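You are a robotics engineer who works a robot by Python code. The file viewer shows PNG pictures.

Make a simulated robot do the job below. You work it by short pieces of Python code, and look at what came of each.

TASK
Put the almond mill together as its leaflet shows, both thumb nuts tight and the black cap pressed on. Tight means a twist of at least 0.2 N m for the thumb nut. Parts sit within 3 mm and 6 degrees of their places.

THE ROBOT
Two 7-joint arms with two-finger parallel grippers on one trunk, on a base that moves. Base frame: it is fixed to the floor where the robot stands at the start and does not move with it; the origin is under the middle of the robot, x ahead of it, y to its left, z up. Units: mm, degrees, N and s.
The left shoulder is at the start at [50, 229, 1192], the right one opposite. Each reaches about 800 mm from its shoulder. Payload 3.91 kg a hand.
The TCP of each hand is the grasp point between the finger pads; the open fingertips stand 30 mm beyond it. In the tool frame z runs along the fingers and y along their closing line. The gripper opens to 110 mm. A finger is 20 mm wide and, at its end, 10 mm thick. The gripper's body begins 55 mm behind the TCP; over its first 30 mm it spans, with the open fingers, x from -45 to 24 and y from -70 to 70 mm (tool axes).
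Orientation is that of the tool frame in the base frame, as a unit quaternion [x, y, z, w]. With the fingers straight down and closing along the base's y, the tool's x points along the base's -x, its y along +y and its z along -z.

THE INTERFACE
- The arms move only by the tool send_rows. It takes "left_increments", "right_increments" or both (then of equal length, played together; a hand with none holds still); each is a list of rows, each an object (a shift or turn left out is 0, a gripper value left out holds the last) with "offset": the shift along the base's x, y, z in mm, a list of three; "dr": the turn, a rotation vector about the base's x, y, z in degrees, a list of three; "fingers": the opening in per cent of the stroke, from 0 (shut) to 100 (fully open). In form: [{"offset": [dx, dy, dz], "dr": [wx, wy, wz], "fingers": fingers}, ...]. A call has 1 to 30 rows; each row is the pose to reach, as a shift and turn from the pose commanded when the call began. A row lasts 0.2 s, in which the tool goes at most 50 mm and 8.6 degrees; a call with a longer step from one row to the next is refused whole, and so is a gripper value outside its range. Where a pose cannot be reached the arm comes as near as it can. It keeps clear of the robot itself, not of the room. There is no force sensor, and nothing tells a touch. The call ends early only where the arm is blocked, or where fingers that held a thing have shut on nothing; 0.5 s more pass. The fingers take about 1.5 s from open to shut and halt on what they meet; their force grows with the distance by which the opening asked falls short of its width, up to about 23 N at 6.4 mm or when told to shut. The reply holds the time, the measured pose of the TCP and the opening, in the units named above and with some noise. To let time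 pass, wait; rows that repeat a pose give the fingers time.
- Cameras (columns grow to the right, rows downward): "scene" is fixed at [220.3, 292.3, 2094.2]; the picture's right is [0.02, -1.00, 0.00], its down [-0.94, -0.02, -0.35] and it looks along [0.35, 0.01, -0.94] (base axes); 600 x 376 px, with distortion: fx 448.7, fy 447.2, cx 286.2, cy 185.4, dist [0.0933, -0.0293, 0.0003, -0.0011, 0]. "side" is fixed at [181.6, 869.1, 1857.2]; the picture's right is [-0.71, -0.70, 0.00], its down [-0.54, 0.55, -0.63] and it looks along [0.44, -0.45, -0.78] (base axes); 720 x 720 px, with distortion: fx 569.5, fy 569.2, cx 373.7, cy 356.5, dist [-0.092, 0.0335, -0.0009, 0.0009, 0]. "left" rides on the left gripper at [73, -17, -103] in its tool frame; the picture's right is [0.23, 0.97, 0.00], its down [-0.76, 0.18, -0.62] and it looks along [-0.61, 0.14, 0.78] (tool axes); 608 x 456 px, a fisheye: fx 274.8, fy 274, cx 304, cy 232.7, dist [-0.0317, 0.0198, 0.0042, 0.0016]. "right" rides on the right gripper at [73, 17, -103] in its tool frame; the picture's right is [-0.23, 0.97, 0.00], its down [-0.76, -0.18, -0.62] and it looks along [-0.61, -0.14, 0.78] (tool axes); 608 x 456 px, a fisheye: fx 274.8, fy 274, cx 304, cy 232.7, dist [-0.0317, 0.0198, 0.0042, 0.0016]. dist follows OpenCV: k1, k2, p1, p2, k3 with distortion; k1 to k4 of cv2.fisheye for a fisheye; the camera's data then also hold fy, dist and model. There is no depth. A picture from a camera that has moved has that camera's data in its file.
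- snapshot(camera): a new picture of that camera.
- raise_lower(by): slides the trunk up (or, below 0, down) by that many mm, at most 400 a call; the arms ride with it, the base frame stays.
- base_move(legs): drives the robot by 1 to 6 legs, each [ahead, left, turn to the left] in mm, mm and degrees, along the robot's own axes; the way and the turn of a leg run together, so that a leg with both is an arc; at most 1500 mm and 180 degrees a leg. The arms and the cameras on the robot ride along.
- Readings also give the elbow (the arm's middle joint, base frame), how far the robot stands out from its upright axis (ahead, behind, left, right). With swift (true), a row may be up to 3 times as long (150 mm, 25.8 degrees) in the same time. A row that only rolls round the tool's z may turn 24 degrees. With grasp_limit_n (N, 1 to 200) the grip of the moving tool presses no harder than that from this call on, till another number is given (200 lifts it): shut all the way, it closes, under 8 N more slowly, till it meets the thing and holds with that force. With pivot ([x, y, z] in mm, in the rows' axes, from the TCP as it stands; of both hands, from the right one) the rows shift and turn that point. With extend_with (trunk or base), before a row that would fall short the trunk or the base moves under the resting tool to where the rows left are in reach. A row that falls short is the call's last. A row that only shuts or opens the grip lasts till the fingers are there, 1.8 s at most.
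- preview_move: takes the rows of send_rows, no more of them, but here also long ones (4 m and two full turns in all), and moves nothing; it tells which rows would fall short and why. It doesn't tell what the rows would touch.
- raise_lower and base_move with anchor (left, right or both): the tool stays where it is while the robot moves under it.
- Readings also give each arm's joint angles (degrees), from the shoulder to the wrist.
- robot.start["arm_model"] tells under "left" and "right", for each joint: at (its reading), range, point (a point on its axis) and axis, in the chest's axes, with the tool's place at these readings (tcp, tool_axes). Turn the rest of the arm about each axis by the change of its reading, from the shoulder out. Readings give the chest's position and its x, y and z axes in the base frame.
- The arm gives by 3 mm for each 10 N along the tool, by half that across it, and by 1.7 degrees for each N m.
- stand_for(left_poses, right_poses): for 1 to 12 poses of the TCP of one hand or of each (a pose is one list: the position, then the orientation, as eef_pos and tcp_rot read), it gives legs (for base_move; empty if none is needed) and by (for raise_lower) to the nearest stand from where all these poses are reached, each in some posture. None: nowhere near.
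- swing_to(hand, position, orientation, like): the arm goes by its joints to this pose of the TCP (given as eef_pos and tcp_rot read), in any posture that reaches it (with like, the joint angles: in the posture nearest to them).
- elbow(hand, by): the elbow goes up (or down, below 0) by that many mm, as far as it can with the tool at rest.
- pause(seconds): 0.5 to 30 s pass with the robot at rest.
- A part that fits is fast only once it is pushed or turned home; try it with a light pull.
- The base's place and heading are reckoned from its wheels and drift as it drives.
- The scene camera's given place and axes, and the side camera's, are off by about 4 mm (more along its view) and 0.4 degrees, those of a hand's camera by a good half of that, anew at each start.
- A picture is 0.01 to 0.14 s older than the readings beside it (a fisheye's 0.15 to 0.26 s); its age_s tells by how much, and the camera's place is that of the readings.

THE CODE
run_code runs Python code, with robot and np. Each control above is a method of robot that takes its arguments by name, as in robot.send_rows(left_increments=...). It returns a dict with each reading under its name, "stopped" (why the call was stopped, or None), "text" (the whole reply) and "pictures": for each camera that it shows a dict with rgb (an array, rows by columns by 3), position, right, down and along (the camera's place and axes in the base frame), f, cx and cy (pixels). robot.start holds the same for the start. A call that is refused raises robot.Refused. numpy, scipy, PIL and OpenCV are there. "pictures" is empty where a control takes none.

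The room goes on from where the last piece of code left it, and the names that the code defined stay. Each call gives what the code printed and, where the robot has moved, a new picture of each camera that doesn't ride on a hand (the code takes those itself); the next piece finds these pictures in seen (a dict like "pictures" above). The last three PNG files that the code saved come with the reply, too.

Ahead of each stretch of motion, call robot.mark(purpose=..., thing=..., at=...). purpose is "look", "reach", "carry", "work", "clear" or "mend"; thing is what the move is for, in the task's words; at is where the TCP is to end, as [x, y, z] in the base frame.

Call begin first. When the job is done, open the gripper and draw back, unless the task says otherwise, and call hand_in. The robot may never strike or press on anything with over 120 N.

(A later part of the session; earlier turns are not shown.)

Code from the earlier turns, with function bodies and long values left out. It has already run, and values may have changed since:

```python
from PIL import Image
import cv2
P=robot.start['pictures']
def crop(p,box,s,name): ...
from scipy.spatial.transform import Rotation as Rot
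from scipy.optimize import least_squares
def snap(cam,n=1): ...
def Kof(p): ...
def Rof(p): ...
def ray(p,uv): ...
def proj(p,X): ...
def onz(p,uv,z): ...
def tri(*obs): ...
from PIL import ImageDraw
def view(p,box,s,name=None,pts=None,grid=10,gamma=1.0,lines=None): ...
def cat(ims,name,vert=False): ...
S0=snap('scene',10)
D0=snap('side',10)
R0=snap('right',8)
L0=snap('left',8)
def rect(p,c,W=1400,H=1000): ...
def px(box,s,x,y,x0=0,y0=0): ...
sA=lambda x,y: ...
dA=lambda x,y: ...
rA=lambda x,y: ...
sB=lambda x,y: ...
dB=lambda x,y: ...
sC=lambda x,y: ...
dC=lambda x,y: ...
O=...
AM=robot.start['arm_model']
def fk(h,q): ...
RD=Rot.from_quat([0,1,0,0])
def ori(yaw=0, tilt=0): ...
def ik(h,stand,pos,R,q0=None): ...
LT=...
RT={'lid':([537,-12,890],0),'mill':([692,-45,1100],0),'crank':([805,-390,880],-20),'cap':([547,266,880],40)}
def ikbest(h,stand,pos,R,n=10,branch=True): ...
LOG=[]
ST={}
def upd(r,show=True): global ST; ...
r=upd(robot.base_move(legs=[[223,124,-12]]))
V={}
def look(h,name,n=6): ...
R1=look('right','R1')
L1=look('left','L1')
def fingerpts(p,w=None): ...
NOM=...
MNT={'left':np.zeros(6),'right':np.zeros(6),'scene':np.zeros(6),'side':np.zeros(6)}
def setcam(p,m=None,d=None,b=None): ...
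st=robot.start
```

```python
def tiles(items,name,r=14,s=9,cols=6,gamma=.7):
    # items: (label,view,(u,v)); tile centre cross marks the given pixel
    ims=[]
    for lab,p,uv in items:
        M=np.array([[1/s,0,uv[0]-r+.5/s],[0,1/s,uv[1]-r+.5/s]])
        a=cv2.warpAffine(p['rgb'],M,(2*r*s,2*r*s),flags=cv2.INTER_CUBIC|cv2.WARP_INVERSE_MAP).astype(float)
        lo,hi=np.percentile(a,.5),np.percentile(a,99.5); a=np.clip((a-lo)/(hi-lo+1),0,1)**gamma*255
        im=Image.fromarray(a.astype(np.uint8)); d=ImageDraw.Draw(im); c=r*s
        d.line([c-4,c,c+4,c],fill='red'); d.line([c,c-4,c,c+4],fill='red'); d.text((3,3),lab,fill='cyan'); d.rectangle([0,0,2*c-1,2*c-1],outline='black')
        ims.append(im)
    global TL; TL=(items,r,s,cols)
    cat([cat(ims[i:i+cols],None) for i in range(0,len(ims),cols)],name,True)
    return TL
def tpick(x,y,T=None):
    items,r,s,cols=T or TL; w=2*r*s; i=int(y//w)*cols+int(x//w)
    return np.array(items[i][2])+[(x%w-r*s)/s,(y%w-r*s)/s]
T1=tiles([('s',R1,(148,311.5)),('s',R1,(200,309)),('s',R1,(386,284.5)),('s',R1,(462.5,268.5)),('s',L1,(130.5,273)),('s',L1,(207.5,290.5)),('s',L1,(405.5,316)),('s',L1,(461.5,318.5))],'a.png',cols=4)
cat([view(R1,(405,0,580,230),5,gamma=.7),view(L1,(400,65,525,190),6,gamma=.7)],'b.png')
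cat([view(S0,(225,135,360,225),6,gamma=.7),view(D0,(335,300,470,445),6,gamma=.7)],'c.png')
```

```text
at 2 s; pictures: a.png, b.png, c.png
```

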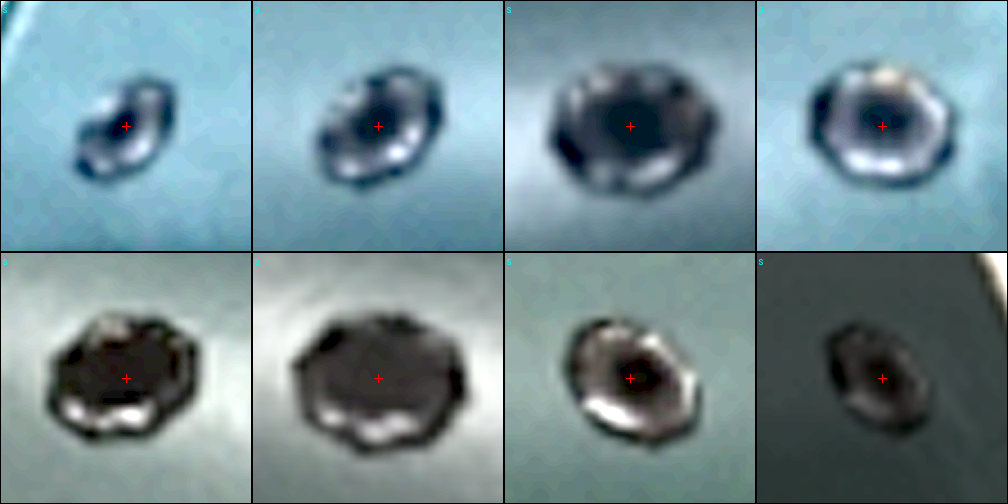

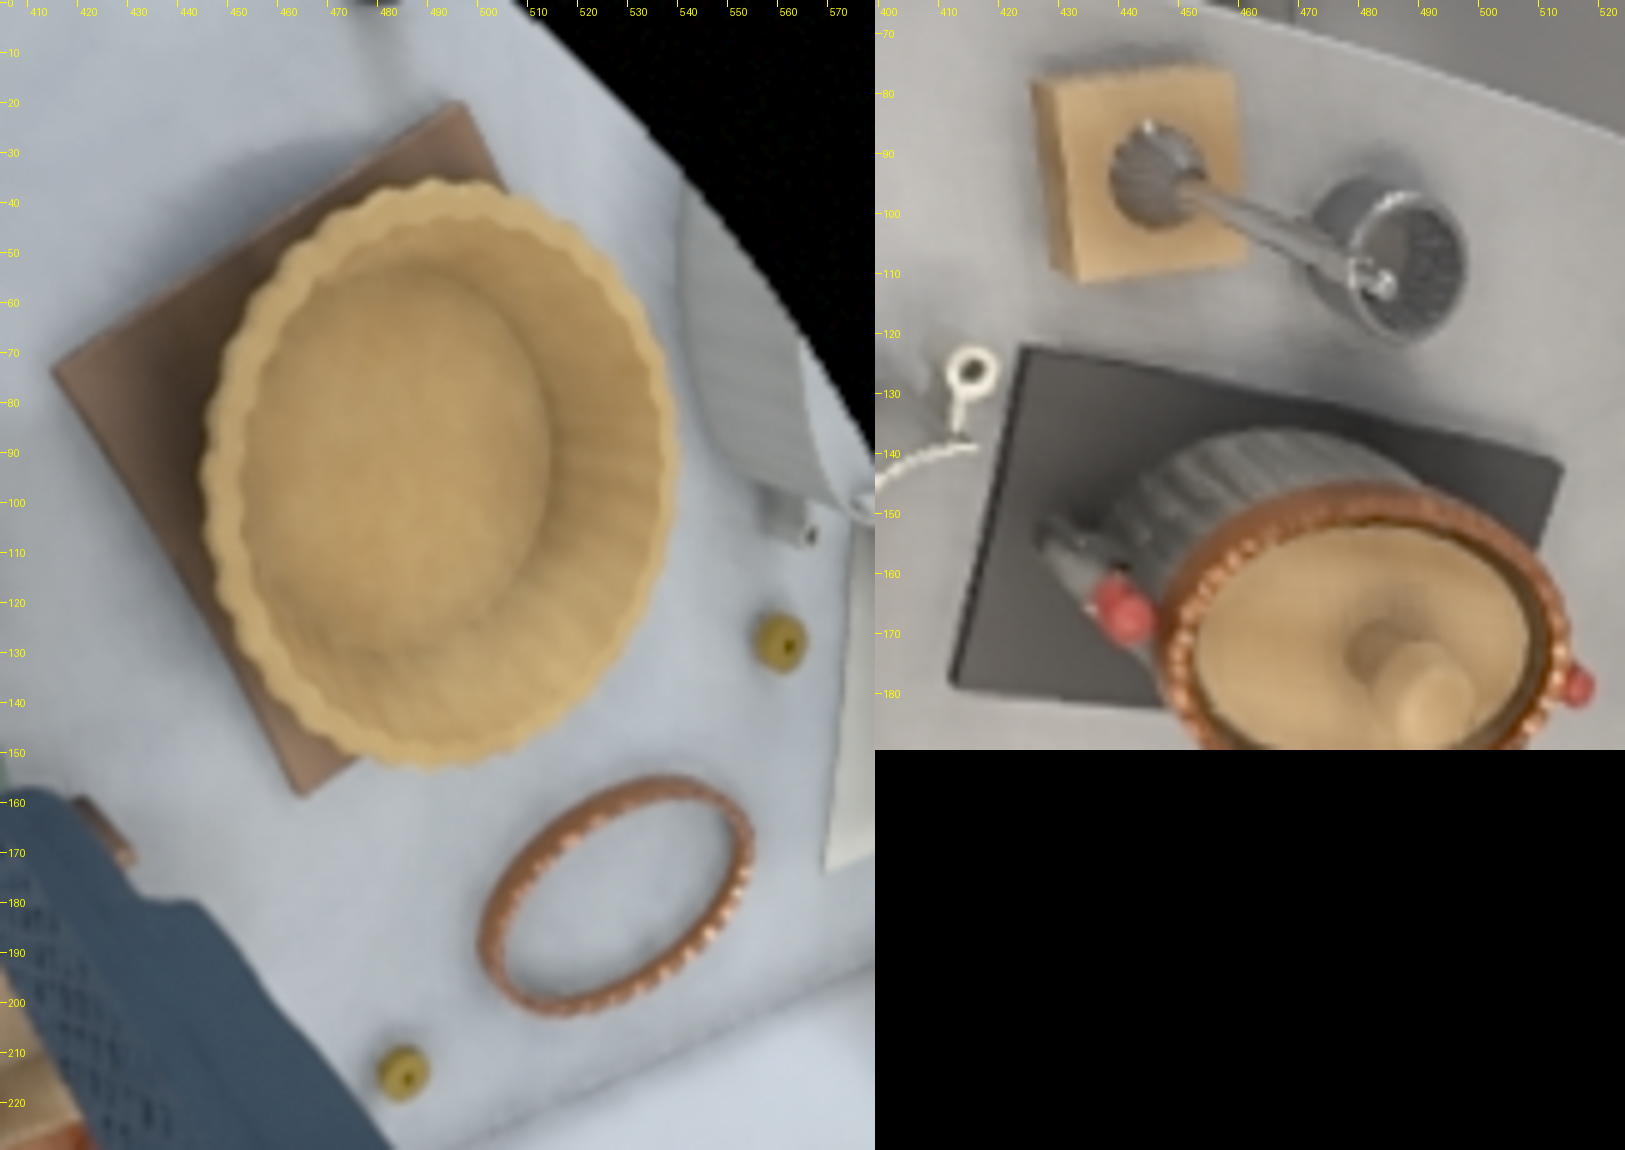

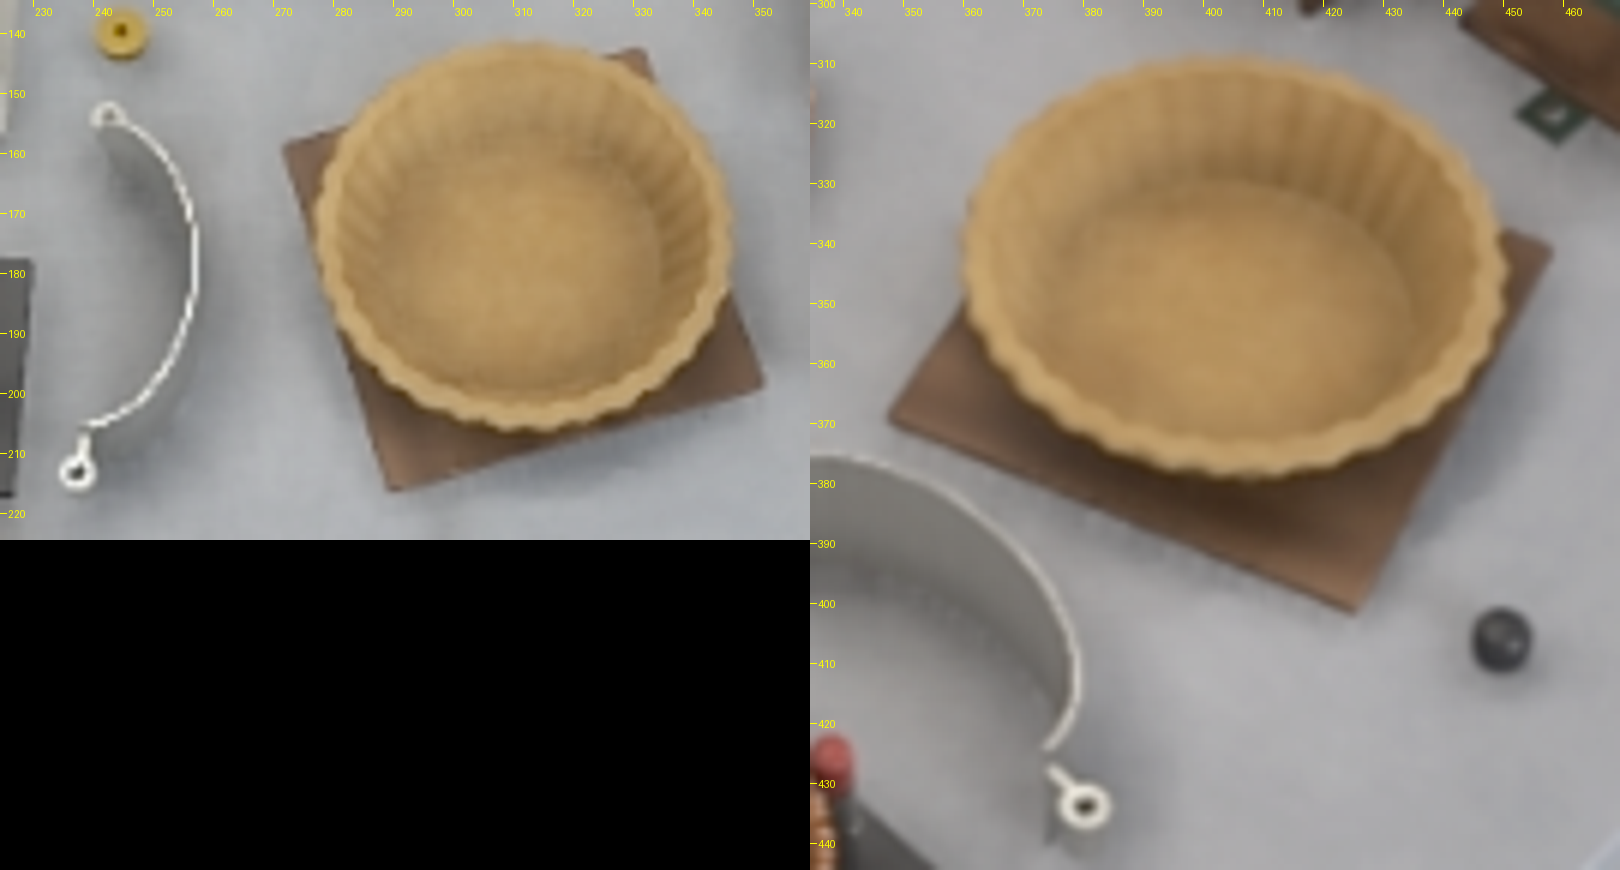

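```python
nm={id(p):k for k,p in V.items()}
OB={k:{nm[id(p)]:np.array(uv) for p,uv in o} for k,o in O.items()}
del OB['top FR']['R0']; del OB['top FL']['R0']
def add(vn,f,d):
    for k,xy in d.items(): OB.setdefault(k,{})[vn]=np.array(f(*xy))
add('R1',lambda x,y:px((255,20),7,x,y),{'lidhole':(394,136),'bush':(590,869),'top FL':(908,474),'top FR':(73,820),'top BR':(314,1247),'screwL':(973,627),'studL':(943,813),'studR':(283,1070),'base FL':(836,428),'dr knob':(999,1026),'dr FRbot':(820,1102)})
add('L1',lambda x,y:px((95,70),6,x,y),{'lidhole':(341,194),'bush':(302,703),'top FR':(54,573),'top BR':(152,857),'screwL':(654,595),'studR':(100,765),'base FL':(593,440),'dr knob':(614,864),'dr FLbot':(773,857),'dr BL':(780,1152),'cap':(1322,122),'hop FL':(976,1128),'hop holeL':(958,1190),'nutA':(1130,1238),'bd1':(1401,274),'bd2':(796,459)})
add('R1',lambda x,y:px((405,0),5,x,y),{'bd1':(463,100),'bd2':(50,372),'bd3':(301,799),'nutB':(790,647),'nutA':(408,1079)})
add('L1',lambda x,y:px((400,65),6,x,y,875),{'eye':(972,372),'cone base':(1158,175),'blk1':(1250,262),'blk2':(1078,284),'blk3':(1055,84),'blk4':(1235,68),'shaft top':(1385,285),'ring':(1408,267)})
add('S0',lambda x,y:px((225,135),6,x,y),{'bd1':(389,492),'bd2':(768,385),'bd3':(643,46),'eye':(77,472)})
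add('D0',lambda x,y:px((335,300),6,x,y,810),{'bd1':(1357,612),'bd2':(1555,245),'eye':(1085,806)})
add('S0',sB,{'dr FRbot':(670,647)})
# features on the gripper itself
GR={'right':[px((175,185),8,290,98),px((175,185),8,386,300),px((385,145),8,602,116,480),px((385,145),8,612,345,480)]+[tpick(*a,T1) for a in((126,130),(380,128),(633,129),(883,126))],
'left':[px((160,145),8,336,596,0,480),px((160,145),8,327,838,0,480),px((370,185),8,691,582,480,480),px((370,185),8,590,791,480,480)]+[tpick(*a,T1) for a in((124,377),(380,381),(633,381),(879,379))]}
GP=np.array([9,30,23,-62,52,27.]); XP={}; BO={0:np.zeros(3),1:np.zeros(3)}; CUR=1; SIG={}
def toolcam(h,m=None):
    m=MNT[h] if m is None else m
    p={k:P[h][k] for k in('f','fy','cx','cy','dist','model')}; p['position']=NOM[h][0]+m[:3]
    p['right'],p['down'],p['along']=(Rot.from_rotvec(m[3:],degrees=True)*NOM[h][1]).as_matrix().T
    return p
EXTRA=[]
def BA(show=True):
    global GP
    ks=[k for k in OB if len(OB[k])>=2]
    vs=sorted({v for k in ks for v in OB[k]}); hv=[v for v in vs if V[v]['h'] in NOM]
    for k in ks:
        if k not in XP: XP[k]=tri(*[(V[v],uv) for v,uv in OB[k].items()])[0]
    hs=list(MNT); ss=[s for s in BO if s!=CUR]
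    x0=np.r_[np.concatenate([MNT[h] for h in hs]),GP,np.concatenate([BO[s] for s in ss]),np.concatenate([V[v].get('d',np.zeros(6)) for v in hv]),np.concatenate([XP[k] for k in ks])]
    idx={v:[i for i,k in enumerate(ks) if v in OB[k]] for v in vs}
    uvs={v:np.array([OB[ks[i]][v] for i in idx[v]]) for v in vs}
    sg={v:np.array([SIG.get(ks[i],.35) for i in idx[v]])[:,None] for v in vs}
    cache={}
    def un(x):
        m={h:x[6*i:6*i+6] for i,h in enumerate(hs)}; g=x[24:30]; o=30
        b={s:x[o+3*i:o+3*i+3] for i,s in enumerate(ss)}; b[CUR]=np.zeros(3); o+=3*len(ss)
        d={v:x[o+6*i:o+6*i+6] for i,v in enumerate(hv)}; o+=6*len(hv)
        return m,g,b,d,x[o:].reshape(-1,3)
    def f(x):
        m,g,b,d,X=un(x); r=[]
        for v in vs:
            p=V[v]; key=(m[p['h']].tobytes(),d[v].tobytes() if v in d else 0,b[p['stand']].tobytes(),X[idx[v]].tobytes())
            if (v,key) not in cache:
                q=setcam(dict(p),m[p['h']],d.get(v),b[p['stand']]); cache[(v,key)]=((proj(q,X[idx[v]])-uvs[v])/sg[v]).ravel()
            r.append(cache[(v,key)])
        T=[(g[0],-55,g[1]),(-g[0],-55,g[1]),(g[0],55,g[1]),(-g[0],55,g[1]),(g[2],-g[4],g[3]),(g[2],-g[5],g[3]),(g[2],g[5],g[3]),(g[2],g[4],g[3])]
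        for h in NOM:
            r.append(((proj(toolcam(h,m[h]),T)-np.array(GR[h]))/.5).ravel()); r.append(m[h]/[2.5,2.5,2.5,.25,.25,.25])
        for h in('scene','side'): r.append(m[h]/[5,5,6,.4,.4,.4])
        r.append([(g[1]-30)/.7])
        sl=sorted(b)
        for s0,s1 in zip(sl,sl[1:]): r.append((b[s0]-b[s1])/[4,4,.4])
        for v in hv: r.append(d[v]/np.array([.35,.35,.35,.08,.08,.08])/V[v].get('ds',1))
        for e in EXTRA: r.append(np.atleast_1d(e(dict(zip(ks,X)),m,g)))
        return np.concatenate(r)
    s=least_squares(f,x0,loss='soft_l1',f_scale=2,x_scale='jac',max_nfev=25,ftol=1e-5)
    m,g,b,d,X=un(s.x); GP=g.copy(); MNT.update(m); BO.update(b)
    for v in hv: V[v]['d']=d[v]
    for p in V.values(): setcam(p,b=BO[p['stand']])
    sd=np.sqrt(np.diag(np.linalg.pinv(s.jac.T@s.jac))); sm,_,_,_,sX=un(sd)
    for i,k in enumerate(ks): XP[k]=X[i]
    print('rms',np.sqrt(np.mean(s.fun**2)).round(2),'g',g.round(1),'b',{k:v.round(2) for k,v in b.items()})
    for h in hs: print(h,m[h].round(2),'+-',sm[h].round(2))
    for i,k in enumerate(ks):
        e={v:np.linalg.norm(proj(V[v],X[i])-uv) for v,uv in OB[k].items()}
        if show is True or (show and any(k.startswith(a) for a in show)): print(k,X[i].round(1),'+-',sX[i].round(1),{v:round(float(a),1) for v,a in e.items() if a>.7})
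for k in('studL','studR','cap','shaft top','crankknob','crankend','base FL'): SIG[k]=.7
BA()
```

```text
rms 0.54 g [  9.5  29.8  22.1 -62.   46.2  25.4] b {0: array([ 3.57, -0.45,  0.02]), 1: array([0., 0., 0.])}
left [ 0.54  2.24  2.7  -0.32  0.05  0.02] +- [0.39 0.29 0.73 0.09 0.15 0.09]
right [ 2.42  0.15 -0.81  0.21 -0.29 -0.1 ] +- [0.43 0.35 0.73 0.1  0.17 0.1 ]
scene [ 0.23  1.27 -1.39  0.47  0.16  0.13] +- [3.27 4.02 3.01 0.18 0.17 0.17]
side [ 3.05 -2.25 -3.99  0.05  0.12  0.15] +- [3.13 3.66 4.32 0.17 0.17 0.18]
top FL [637.8  53.5 919.9] +- [1.  0.7 2.1] {'S0': 0.7}
top FR [ 639.3 -123.   920.6] +- [1.1 1.2 2.6] {}
top BL [750.3  53.  917.6] +- [1.8 1.5 3.1] {}
top BR [ 749.8 -122.5  922.2] +- [1.6 1.3 2.7] {}
bush [691.6 -34.3 923.4] +- [1.1 0.8 2.1] {}
studL [692.8  31.5 953.3] +- [1.5 0.9 2.8] {'D0': 1.2, 'R0': 2.4, 'R1': 0.7}
studR [ 693.9 -101.9  952.1] +- [1.6 1.3 2.8] {'R0': 1.5}
screwL [691.   68.3 861.8] +- [1.3 0.8 2.3] {}
base FL [637.3  54.7 859. ] +- [1.3 0.9 2.7] {}
lidhole [542.2  -8.  879.2] +- [0.9 0.7 2.1] {}
nutA [976.2 217.5 870.1] +- [2.3 1.1 2.6] {}
nutB [827.1 441.5 870. ] +- [1.8 1.5 2.5] {}
cap [543.9 277.3 863.1] +- [1.4 1.2 3.7] {}
crankhole [ 797.3 -373.4  865. ] +- [2.7 3.6 4.7] {}
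crankknob [ 825.9 -289.2  883.6] +- [3.7 4.5 6. ] {}
crankend [ 829.9 -280.4  857.4] +- [3.8 4.6 6.3] {}
hop FL [927.7 156.6 857.2] +- [2.5 1.2 3.2] {}
hop BL [991.3 164.2 857.5] +- [2.9 1.6 3.7] {}
hop FR [947.2  -2.3 857.9] +- [2.8 1.9 3.9] {}
hop holeL [962.2 146.3 857.5] +- [2.7 1.3 3.2] {}
hop rim [969.4  80.9 914.2] +- [2.7 1.7 3.4] {}
dr BL [901.1  89.3 900.8] +- [2.4 1.3 3. ] {}
dr BR [903.4   0.3 897.8] +- [2.5 1.8 3.5] {}
dr FLtop [800.3  94.2 897.6] +- [2.  1.5 3.1] {}
dr FRtop [800.2  -6.4 898.2] +- [2.1 1.7 3.3] {}
dr FLbot [796.2  94.5 859.3] +- [2.1 1.3 3.3] {}
dr knob [784.   42.3 878.6] +- [1.6 0.9 2.5] {}
shaft top [520.9 506.2 996.4] +- [1.2 1.7 2.2] {}
cone base [520.6 506.8 875.1] +- [1.2 1.6 2.2] {}
blk1 [540.7 543.9 876. ] +- [1.2 1.7 2.2] {}
blk2 [558.1 486.3 875.4] +- [1.2 1.5 2.3] {}
blk3 [499.6 468.8 874.6] +- [1.1 1.5 2.3] {'S0': 0.7}
blk4 [482.1 526.2 875. ] +- [1.2 1.7 2.2] {'S0': 0.8}
ring [529.7 600.7 881.6] +- [1.3 1.9 2.1] {}
dr FRbot [795.8  -5.3 861.5] +- [2.8 1.  4.8] {}
bd1 [589.3 301.8 860.7] +- [1.1 1.  2.2] {}
bd2 [646.6 121.1 860.7] +- [1.1 0.8 2.2] {}
bd3 [825.8 178.2 862.6] +- [2.2 1.2 3.2] {}
eye [584.1 445.  902.5] +- [1.1 1.4 2.2] {}
at 2 s; pictures: none, as the robot has not moved
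```

```python
from scipy.ndimage import gaussian_filter1d
CMD={}
def sync(h=None):
    for k in ([h] if h else ['left','right']): CMD[k]=[np.array(ST[k+'_eef_pos'],float),Rot.from_quat(ST[k+'_tcp_rot'])]
sync(); FG={'left':100.,'right':100.}
def plan(h,wps,w=None,v=42,wv=7.5,blend=15,n=None,wspan=(0,.8)):
    # wps: list of (pos, Rot or None); rounded corners, eased ends
    p0,R0_=CMD[h]; pts=[p0]; Rs=[R0_]
    for p,R in wps: pts.append(np.array(p,float)); Rs.append(Rs[-1] if R is None else R)
    X=[];Q=[]
    for i in range(len(wps)):
        rv=(Rs[i+1]*Rs[i].inv()).as_rotvec(); L=max(np.linalg.norm(pts[i+1]-pts[i]),np.degrees(np.linalg.norm(rv))*v/wv,1)
        for t in np.linspace(0,1,int(L*2)+2)[(1 if i else 0):]:
            X.append(pts[i]+t*(pts[i+1]-pts[i])); q=(Rot.from_rotvec(rv*t)*Rs[i]).as_quat()
            if Q and q@Q[-1]<0: q=-q
            Q.append(q)
    Z=np.c_[X,Q]
    if len(wps)>1 and blend:
        k=min(int(blend*8),len(Z)-1); E=np.r_[2*Z[0]-Z[k:0:-1],Z,2*Z[-1]-Z[-2:-k-2:-1]]
        Zs=gaussian_filter1d(E,blend*2,axis=0,radius=k)[k:-k]; Z=Zs
    L=len(Z)/2
    n=n or int(np.ceil(L/v+1.2)); n=min(n,30)
    wt=np.ones(n)
    if n>=3: wt[0]=.5; wt[-1]=.35
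    s=np.cumsum(wt)/wt.sum(); rows=[]
    for t in s:
        a=t*(len(Z)-1); i=min(int(a),len(Z)-2); z=Z[i]+(a-i)*(Z[i+1]-Z[i])
        row={'offset':(z[:3]-p0).round(3).tolist(),'dr':(Rot.from_quat(z[3:])*R0_.inv()).as_rotvec(degrees=True).round(3).tolist()}
        if w is not None: row['fingers']=float(np.clip(FG[h]+(w/1.1-FG[h])*np.clip((t-wspan[0])/(wspan[1]-wspan[0]),0,1),0,100))
        rows.append(row)
    return rows,[pts[-1],Rs[-1]]
def go(h,wps,w=None,pre=False,force=None,show=True,**k):
    rows,end=plan(h,wps,w,**k)
    if pre: print(robot.preview_move(**{h+'_increments':rows})['text']); return
    kw={} if force is None else {'grasp_limit_n':force}
    r=upd(robot.send_rows(**{h+'_increments':rows},**kw),False); CMD[h]=end
    if w is not None: FG[h]=min(100,w/1.1)
    rep(h,r); return r
def rep(h,r):
    e=np.array(r[h+'_eef_pos'])-CMD[h][0]
    print('t',r['clock'],h,np.array(r[h+'_eef_pos']),'err',e.round(1),'rerr',(Rot.from_quat(r[h+'_tcp_rot'])*CMD[h][1].inv()).as_rotvec(degrees=True).round(2),'w',r[h+'_gripper_width'],'q',np.array(r[h+'_joint angles']).round(),'chest z',r['chest position'][2])
    if r['stopped'] or np.linalg.norm(e)>6: print('!!',r['stopped'],r['text'])
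def grip(h,w,force=None):
    kw={} if force is None else {'grasp_limit_n':force}
    r=upd(robot.send_rows(**{h+'_increments':[{'fingers':min(100,w/1.1)}]},**kw),False); FG[h]=min(100,w/1.1); rep(h,r); return r
def look(h,name,n=6):
    p=snap(h,n); p['h']=h; p['stand']=CUR if h in NOM else 0
    if h in NOM:
        p['tcp']=np.array(ST[h+'_eef_pos'],float); p['R']=Rot.from_quat(ST[h+'_tcp_rot']); p['w']=ST[h+'_gripper_width']; p['cmd']=list(CMD[h]); p['st']=ST
        p['raw']={k:p[k] for k in('position','right','down','along')}
    setcam(p,b=BO[p['stand']]); V[name]=p; return p
robot.mark(purpose='reach',thing='lid of the almond mill, which lies in the way of the drawer',at=[542,-8,898])
r=go('right',[([542.2,-8,945],ori(15))],w=50)
print(r['pictures'].keys())
R2=look('right','R2'); view(R2,(0,0,608,340),2.6,'a.png',grid=50,gamma=.8,pts=list(XP.values()))
```

```text
t 4.1 right [541.6  -6.9 946.8] err [-0.6  1.1  1.8] rerr [-0.2  -0.26 -0.05] w 49.5 q [  83.   25.  -94.  121.  -99.   87. -110.] chest z 1190.9
dict_keys([])
at 4 s; pictures: scene, side, a.png
```

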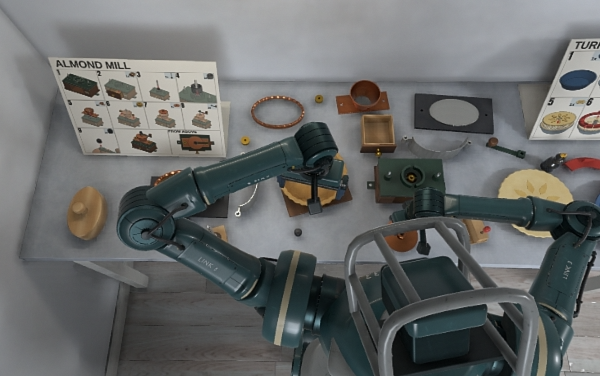

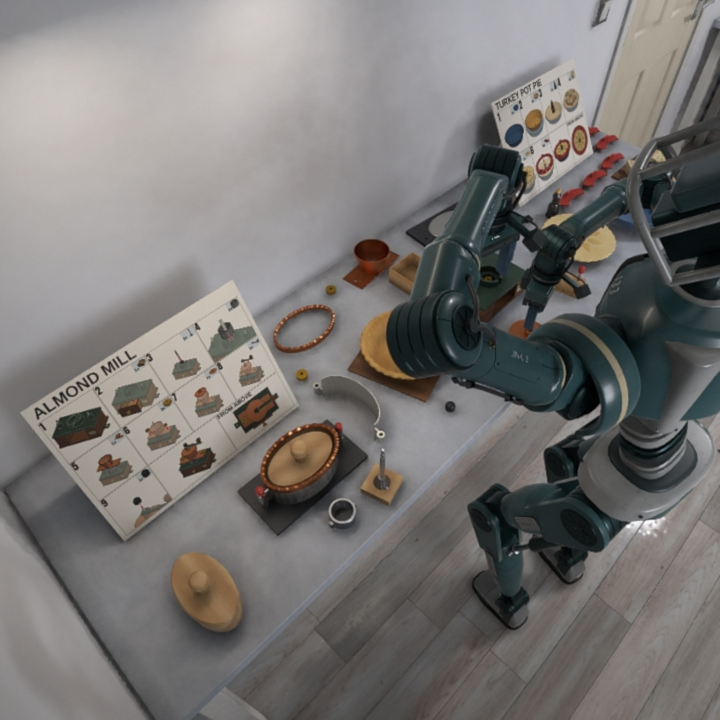

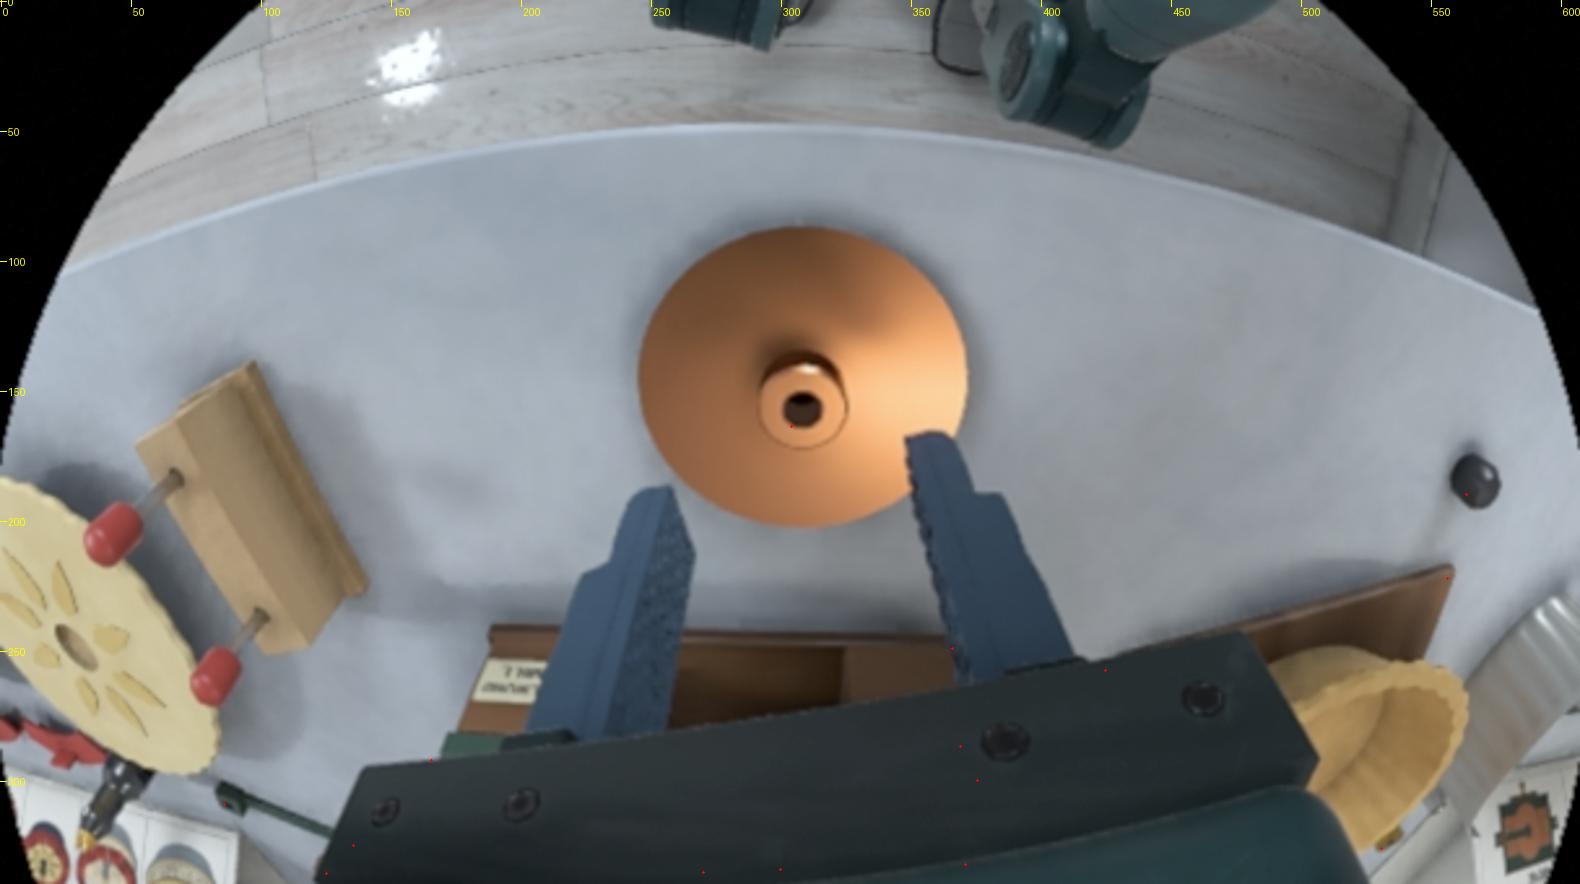

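```python
add('R2',lambda x,y:px((0,0),2.6,x,y),{'lidhole':(802.5,409),'cap':(1475,481),'bd1':(1454,566),'crankhole':(229,803)})
BA(['lid','cap','bd','bush','top','base'])
print({k:p['d'].round(2) for k,p in V.items() if 'd' in p})
view(R2,(160,220,380,300),6,'a.png',gamma=.6)
```

```text
rms 0.67 g [  9.5  30.   21.2 -61.9  46.3  25.5] b {0: array([ 2.19,  1.96, -0.09]), 1: array([0., 0., 0.])}
left [-0.49  2.07  2.26 -0.39  0.52 -0.01] +- [0.37 0.28 0.72 0.09 0.14 0.09]
right [ 1.27  0.44 -1.23  0.25  0.18  0.06] +- [0.39 0.32 0.72 0.09 0.15 0.1 ]
scene [1.95 0.11 2.71 0.53 0.39 0.21] +- [3.32 3.85 2.64 0.17 0.17 0.18]
side [ 3.88  0.01 -0.99  0.07  0.4   0.24] +- [3.18 3.12 3.78 0.14 0.17 0.18]
top FL [635.9  54.9 916.4] +- [0.9 0.7 1.7] {'S0': 0.8}
top FR [ 637.5 -123.3  916.1] +- [0.9 1.  2. ] {}
top BL [748.8  54.2 913.4] +- [1.7 1.5 2.7] {}
top BR [ 748.8 -122.9  916.8] +- [1.3 1.1 2.1] {}
bush [690.1 -33.8 919.1] +- [1.  0.7 1.6] {}
base FL [634.8  56.  855.4] +- [1.2 0.9 2.2] {}
lidhole [539.   -6.4 876.7] +- [0.8 0.6 1.5] {}
cap [540.4 279.9 861.2] +- [1.  1.1 1.6] {}
bd1 [586.6 304.5 857.2] +- [0.9 0.9 1.3] {'R1': 0.9}
bd2 [644.2 122.8 857.3] +- [1.  0.7 1.7] {}
bd3 [824.7 180.  857.7] +- [1.9 1.2 2.8] {}
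{'R1': array([-0.42,  0.21, -0.24, -0.02,  0.08,  0.09]), 'L1': array([-0.22,  0.37, -0.08,  0.15,  0.03,  0.  ]), 'R0': array([-0.01,  0.01,  0.1 ,  0.01, -0.02, -0.01]), 'R2': array([ 0.88, -0.87,  0.21,  0.02, -0.03, -0.2 ])}
at 4 s; pictures: a.png
```

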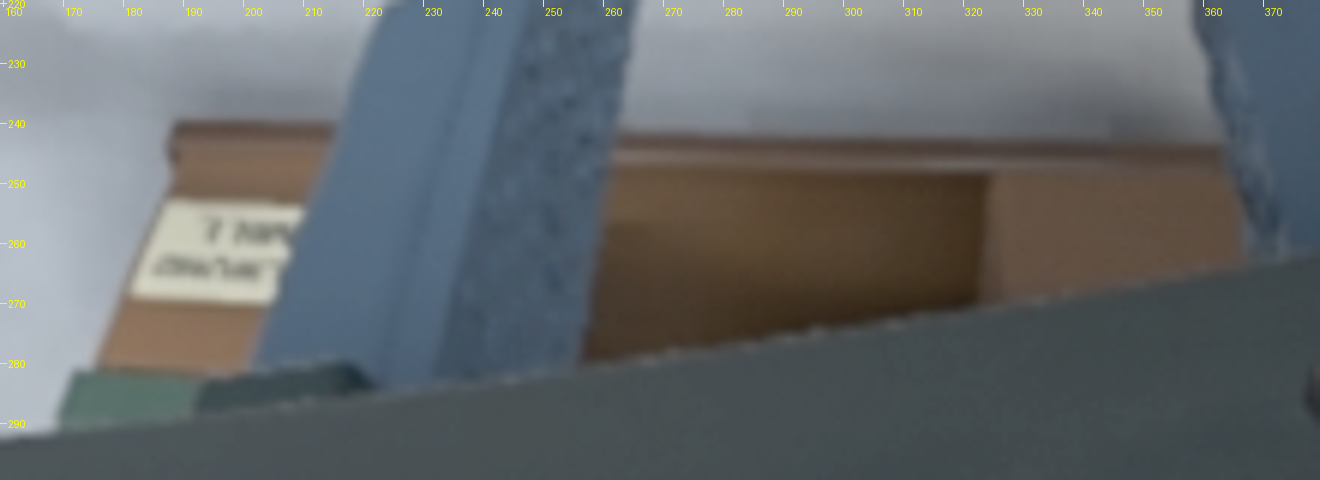

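```python
p=snap('right',1); print(p['position'],R2['raw']['position'],R2['R'].inv().apply(p['position']-R2['tcp']))
p=snap('left',1); print(p['position'],Rot.from_quat(ST['left_tcp_rot']).inv().apply(p['position']-ST['left_eef_pos']))
for s in LOG:
    for h in NOM:
        C=np.array(s['chest axes']).T; a,b,_=fk(h,s[h+'_joint angles'])
        print(h,s[h+'_eef_pos'],s[h+'_tcp_rot'],(C@a+s['chest position']).round(1),s['chest position'],s[h+'_joint angles'])
from scipy.ndimage import map_coordinates
def circ(c,r,a0=0,a1=360,n=40,R=None):
    t=np.radians(np.linspace(a0,a1,n)); q=np.c_[r*np.cos(t),r*np.sin(t),0*t]
    return np.array(c)+(q if R is None else R.apply(q))
def seg(a,b,n=15,t0=0,t1=1): 
    t=np.linspace(t0,t1,n)[:,None]; return np.array(a,float)*(1-t)+np.array(b,float)*t
def edges(p,X,rng=3,sign=0):
    q=proj(p,X); t=np.gradient(q,axis=0); t/=np.linalg.norm(t,axis=1)[:,None]; nrm=np.c_[t[:,1],-t[:,0]]
    s=np.arange(-rng-1.5,rng+1.51,.1); im=p['rgb'].astype(float)
    prof=0
    for o in(-.7,0,.7):
        xy=q[:,None]+s[None,:,None]*nrm[:,None]+o*t[:,None]
        prof=prof+np.stack([map_coordinates(im[...,c],[xy[...,1],xy[...,0]],order=1,mode='nearest') for c in range(3)],-1)/3
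    gr=gaussian_filter1d(prof,6,axis=1,order=1)*10
    g=np.linalg.norm(gr,axis=2) if sign==0 else np.maximum(0,sign*gr.sum(2))/1.7
    g[:,abs(s)>rng]=0; i=g.argmax(1); st=g.max(1); ok=(abs(s[i])<rng-.15)&(st>2.5)
    return q+s[i][:,None]*nrm,nrm,ok
def efit(model,x0,prior=None,rngs=(3,2,1.5),show=True):
    # model(x)-> list of (view,points); prior: sigma per parameter
    x0=np.array(x0,float); x=x0.copy(); prior=np.full(len(x),20.) if prior is None else np.array(prior,float)
    for rng in rngs:
        E=[edges(m[0],m[1],rng,*m[2:]) for m in model(x)]
        def f(y): return np.concatenate([((proj(m[0],m[1])-e)*nr).sum(1)[ok]/.4 for m,(e,nr,ok) in zip(model(y),E)]+[(y-x0)/prior])
        s=least_squares(f,x,loss='soft_l1',f_scale=1); x=s.x
    if show: print(x.round(2),'+-',np.sqrt(np.diag(np.linalg.pinv(s.jac.T@s.jac))).round(2),'med px',(np.median(abs(s.fun))*.4).round(2),'n',[int(e[2].sum()) for e in E])
    return x
def showm(ms,name,size=520,gamma=.7,pad=12,cols=3):
    vs=[]
    for m in ms:
        if not any(m[0] is v for v in vs): vs.append(m[0])
    ims=[]
    for v in vs:
        X=np.vstack([m[1] for m in ms if m[0] is v]); q=proj(v,X); c=(q.min(0)+q.max(0))/2; r=int((q.max(0)-q.min(0)).max()/2+pad)
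        b=(int(c[0])-r,int(c[1])-r,int(c[0])+r,int(c[1])+r); ims.append(view(v,b,size/(2*r),pts=X,gamma=gamma,grid=20))
    cat([cat(ims[i:i+cols],None) for i in range(0,len(ims),cols)],name,True)
def lidm(x):
    o=[]
    for v in(R2,R1,L1,R0,D0): o+=[(v,circ([x[0],x[1],x[2]],x[3])),(v,circ([x[0],x[1],x[4]],x[5],n=12))]
    return o+[(R2,circ([x[0],x[1],x[4]],x[6],-80,80,15)),(R2,circ([x[0],x[1],x[7]],x[6],140,220,10))]
x=efit(lidm,[539,-6.4,860,47,876.7,5,11.5,862],rngs=(4,2,1.5)); showm(lidm(x),'a.png'); LID=x
```

```text
[ 467.3   -9.7 1048.1] [ 467.3   -9.7 1048.1] [  72.158   16.003 -101.622]
[ 475.9  254.7 1330. ] [  72.413  -15.798 -104.831]
left [550.1, 255.0, 1225.1] [0.103, 0.995, -0.001, 0.001] [ 550.4  256.9 1225.6] [234.8, 99.8, 1191.9] [-10.0, 129.1, 48.5, 124.7, -39.6, 91.3, -123.9]
right [622.0, -54.2, 1180.1] [0.103, 0.995, 0.001, 0.0] [ 621.7  -53.5 1180.5] [234.8, 99.8, 1191.9] [98.9, 23.1, -67.8, 97.5, -77.5, 114.1, -101.4]
left [550.2, 255.1, 1225.3] [0.103, 0.995, -0.001, 0.001] [ 550.8  256.3 1226.6] [235.1, 99.4, 1190.9] [-9.9, 129.2, 48.6, 124.4, -39.4, 91.5, -124.0]
right [541.6, -6.9, 946.8] [-0.13, 0.991, -0.002, 0.002] [542.1  -7.8 946.8] [235.1, 99.4, 1190.9] [83.1, 24.8, -94.2, 121.1, -99.2, 87.4, -110.2]
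[539.39  -6.1  860.    47.26 876.55   5.05  10.59 856.31] +- [0.08 0.06 0.21 0.06 0.3  0.1  0.12 0.61] med px 0.2 n [38, 12, 40, 12, 40, 11, 40, 12, 39, 12, 15, 10]
at 4 s; pictures: a.png
```

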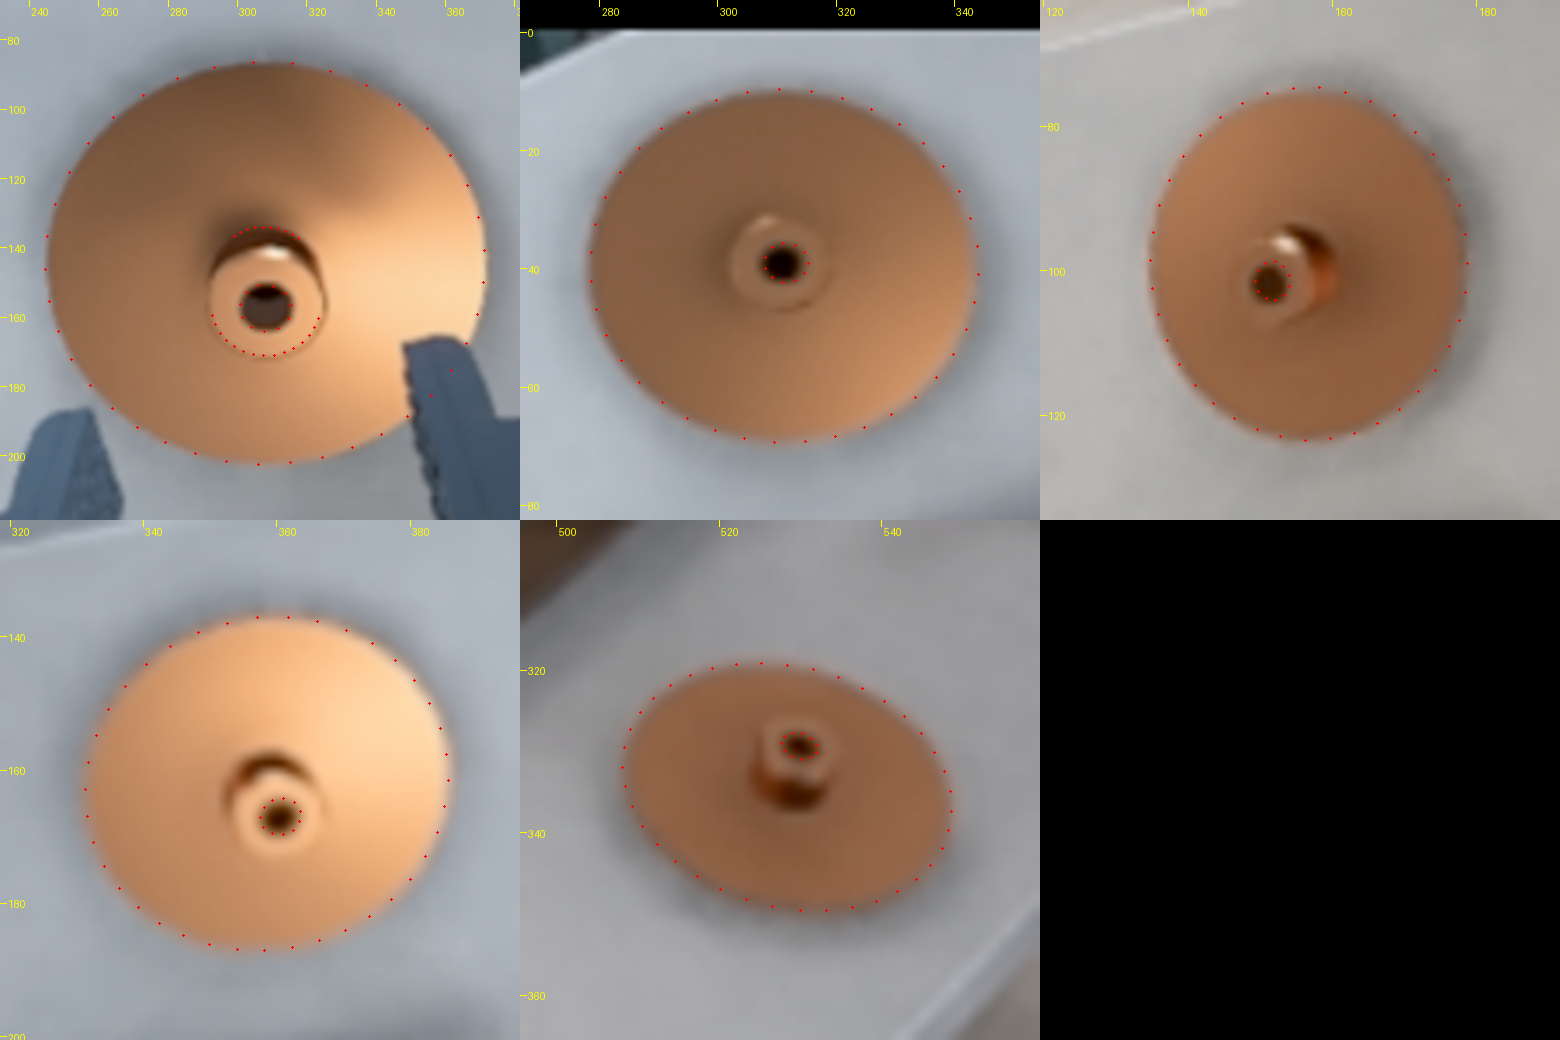

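```python
def rawtcp(h,raw):
    R=Rot.from_matrix(Rof(raw))*NOM[h][1].inv(); return raw['position']-R.apply(NOM[h][0]),R
for p,a,b,c in((R1,[73.3,16.9,-103.9],[-.606,-.143,.783],[-.228,.974,.002]),(L1,[72.2,-15.8,-104.8],[-.606,.142,.783],[.227,.974,-.001])):
    p['raw']=dict(position=p['tcp']+p['R'].apply(a),along=p['R'].apply(b),right=p['R'].apply(c),down=p['R'].apply(np.cross(b,c)))
R0['raw']=P['right'];L0['raw']=P['left']
for p in(R0,L0,R1,L1,R2): p['rd']=p['tcp']; p['tcp'],p['R']=rawtcp(p['h'],p['raw']); p['ds']=.6; print(p['tcp'].round(1),(p['R']*RD.inv()).as_rotvec(degrees=True).round(2))
def look(h,name,n=6):
    p=snap(h,n); p['h']=h; p['stand']=CUR if h in NOM else 0
    if h in NOM:
        p['raw']={k:p[k] for k in('position','right','down','along')}
        p['tcp'],p['R']=rawtcp(h,p['raw']); p['w']=ST[h+'_gripper_width']; p['cmd']=list(CMD[h]); p['st']=ST; p['ds']=.6
    setcam(p,b=BO[p['stand']]); V[name]=p; return p
def now(h): return rawtcp(h,snap(h,1))
def sync(h=None):
    for k in ([h] if h else ['left','right']): CMD[k]=list(now(k))
def rep(h,r):
    p,R=now(h); e=p-CMD[h][0]
    print('t',r['clock'],h,p.round(1),'err',e.round(1),'rerr',(R*CMD[h][1].inv()).as_rotvec(degrees=True).round(2),'rd',(np.array(r[h+'_eef_pos'])-p).round(1),'w',r[h+'_gripper_width'],'q',np.array(r[h+'_joint angles']).round(),'chest z',r['chest position'][2])
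    if r['stopped'] or np.linalg.norm(e)>6: print('!!',r['stopped'],r['text'])
BA(); sync(); print(CMD)
print({k:p['d'].round(2) for k,p in V.items() if 'd' in p})
LID=efit(lidm,LID)
```

```text
[ 409.8  -70.7 1181.3] [-0.02 -0.01  0.02]
[ 275.1  217.7 1227.7] [0. 0. 0.]
[ 621.5  -54.4 1180.9] [  0.03   0.09 -11.85]
[ 551.   256.1 1226.8] [ -0.07  -0.04 -11.84]
[542.5  -7.7 945.3] [-0.33 -0.12 15.05]
rms 0.71 g [  9.5  30.1  20.9 -61.6  46.5  25.5] b {0: array([ 1.26,  1.56, -0.16]), 1: array([0., 0., 0.])}
left [-0.71  2.03  2.26 -0.41  0.66  0.  ] +- [0.32 0.24 0.71 0.08 0.11 0.08]
right [ 1.18  0.59 -1.12  0.26  0.17  0.15] +- [0.34 0.3  0.72 0.08 0.12 0.09]
scene [ 1.59 -0.24  8.    0.62  0.41  0.25] +- [3.26 3.89 2.57 0.17 0.17 0.18]
side [3.54 3.71 4.3  0.13 0.47 0.28] +- [3.12 3.07 3.91 0.14 0.17 0.18]
top FL [636.5  54.6 915.1] +- [0.8 0.6 1.6] {'S0': 0.8}
top FR [ 637.9 -124.5  915. ] +- [0.9 0.9 1.9] {}
top BL [750.2  53.8 911.8] +- [1.6 1.5 2.6] {}
top BR [ 750.1 -124.5  914.9] +- [1.2 1.  2. ] {}
bush [690.9 -34.6 917.9] +- [0.9 0.6 1.5] {}
studL [692.4  32.  948.3] +- [1.3 0.9 2.5] {'D0': 1.1, 'R0': 2.4, 'R1': 0.8}
studR [ 693.5 -103.2  946.4] +- [1.4 1.2 2.4] {'R0': 1.7}
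screwL [689.8  69.3 856. ] +- [1.  0.7 1.7] {}
base FL [635.4  55.8 854. ] +- [1.1 0.8 2.1] {}
lidhole [538.9  -6.7 875.7] +- [0.6 0.4 1.4] {'L1': 0.7}
nutA [979.2 219.4 861.4] +- [1.8 0.9 1.9] {}
nutB [828.4 446.2 863.5] +- [1.5 1.2 1.8] {}
cap [540.7 280.6 858.4] +- [0.9 1.  1.5] {}
crankhole [ 795.9 -373.6  861. ] +- [1.7 2.1 1.8] {}
crankknob [ 825.9 -291.8  876.6] +- [3.3 4.2 5.4] {}
crankend [ 829.8 -282.8  850.2] +- [3.4 4.3 5.6] {}
hop FL [929.4 158.1 849. ] +- [2.1 1.1 2.7] {}
hop BL [993.6 166.  849.7] +- [2.5 1.6 3.2] {}
hop FR [948.8  -2.2 850.1] +- [2.3 1.8 3.2] {}
hop holeL [964.5 147.6 848.9] +- [2.2 1.2 2.6] {}
hop rim [971.8  81.7 906.8] +- [2.3 1.6 2.9] {}
dr BL [902.8  90.1 893.2] +- [2.  1.2 2.5] {}
dr BR [904.8   0.4 890.7] +- [2.1 1.7 2.9] {}
dr FLtop [800.6  95.4 891.3] +- [1.7 1.5 2.7] {}
dr FRtop [800.4  -6.2 891.8] +- [1.8 1.6 2.8] {}
dr FLbot [796.3  95.6 852.3] +- [1.8 1.2 2.8] {}
dr knob [784.2  42.7 871.7] +- [1.2 0.8 1.8] {}
shaft top [519.4 512.  994.2] +- [1.1 1.4 2. ] {}
cone base [518.  512.8 871.9] +- [1.  1.2 1.8] {}
blk1 [538.4 550.3 872.9] +- [1.  1.3 1.9] {}
blk2 [555.9 492.  871.7] +- [1.  1.1 1.9] {}
blk3 [496.7 474.3 871.3] +- [1.  1.1 1.9] {'S0': 0.7}
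blk4 [479.1 532.5 872.4] +- [1.  1.2 1.8] {'S0': 0.8}
ring [527.2 607.6 879.1] +- [1.1 1.4 1.8] {}
dr FRbot [797.   -5.6 852.3] +- [2.6 0.8 4.6] {}
bd1 [587.3 305.4 854.4] +- [0.8 0.8 1.3] {'R1': 1.4, 'R2': 0.8}
bd2 [644.9 122.8 855.6] +- [0.9 0.6 1.6] {}
bd3 [826.9 180.2 855.2] +- [1.9 1.1 2.8] {}
eye [582.6 450.1 898.5] +- [1.  1.  1.8] {}
{'left': [array([ 550.986,  256.177, 1227.108]), Rotation.from_matrix(array([[-0.979,  0.206,  0.001],
                            [ 0.206,  0.979, -0.001],
                            [-0.002, -0.001, -1.   ]]))], 'right': [array([542.505,  -7.717, 945.303]), Rotation.from_matrix(array([[-0.966, -0.26 ,  0.003],
                            [-0.26 ,  0.966, -0.005],
                            [-0.001, -0.006, -1.   ]]))]}
{'R1': array([-0.08,  0.12, -0.08, -0.  ,  0.02,  0.06]), 'L1': array([-0.14,  0.11, -0.08,  0.05,  0.02, -0.01]), 'R0': array([-0.01, -0.  ,  0.03,  0.  , -0.  , -0.  ]), 'R2': array([ 0.24, -0.27,  0.13,  0.01, -0.02, -0.14])}
[539.37  -6.48 858.75  47.27 875.38   5.03  10.56 855.24] +- [0.08 0.06 0.22 0.07 0.31 0.1  0.12 0.62] med px 0.2 n [38, 12, 40, 12, 40, 11, 40, 12, 38, 12, 15, 10]
at 4 s; pictures: none, as the robot has not moved
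```

```python
CMD['right']=[np.array([542.3,-7.8,945.5]),ori(15)]
robot.mark(purpose='reach',thing='lid of the almond mill',at=[539,-6,894])
go('right',[([539.1,-6.3,894],None)],w=38,v=30)
grip('right',0)
R3=look('right','R3')
def lidh(x,v): return [(v,circ(x[:3],47.27,120,270))]
view(R3,(150,60,460,300),4,'a.png',grid=20,gamma=.8,pts=np.vstack([m[1] for m in lidm(LID)[:2]]))
```

```text
t 5.0 right [539.2  -5.7 899.4] err [0.1 0.6 5.4] rerr [-0.1  -0.14  0.12] rd [-1.  -0.1 -0.1] w 37.1 q [  78.   24.  -99.  119. -106.   84. -110.] chest z 1190.0
t 5.5 right [537.1  -6.1 898.6] err [-2.   0.2  4.6] rerr [ 0.02 -0.18  0.16] rd [1.2 0.4 0.7] w 23.0 q [  78.   24.  -99.  119. -106.   84. -110.] chest z 1189.6
at 6 s; pictures: scene, side, a.png
```

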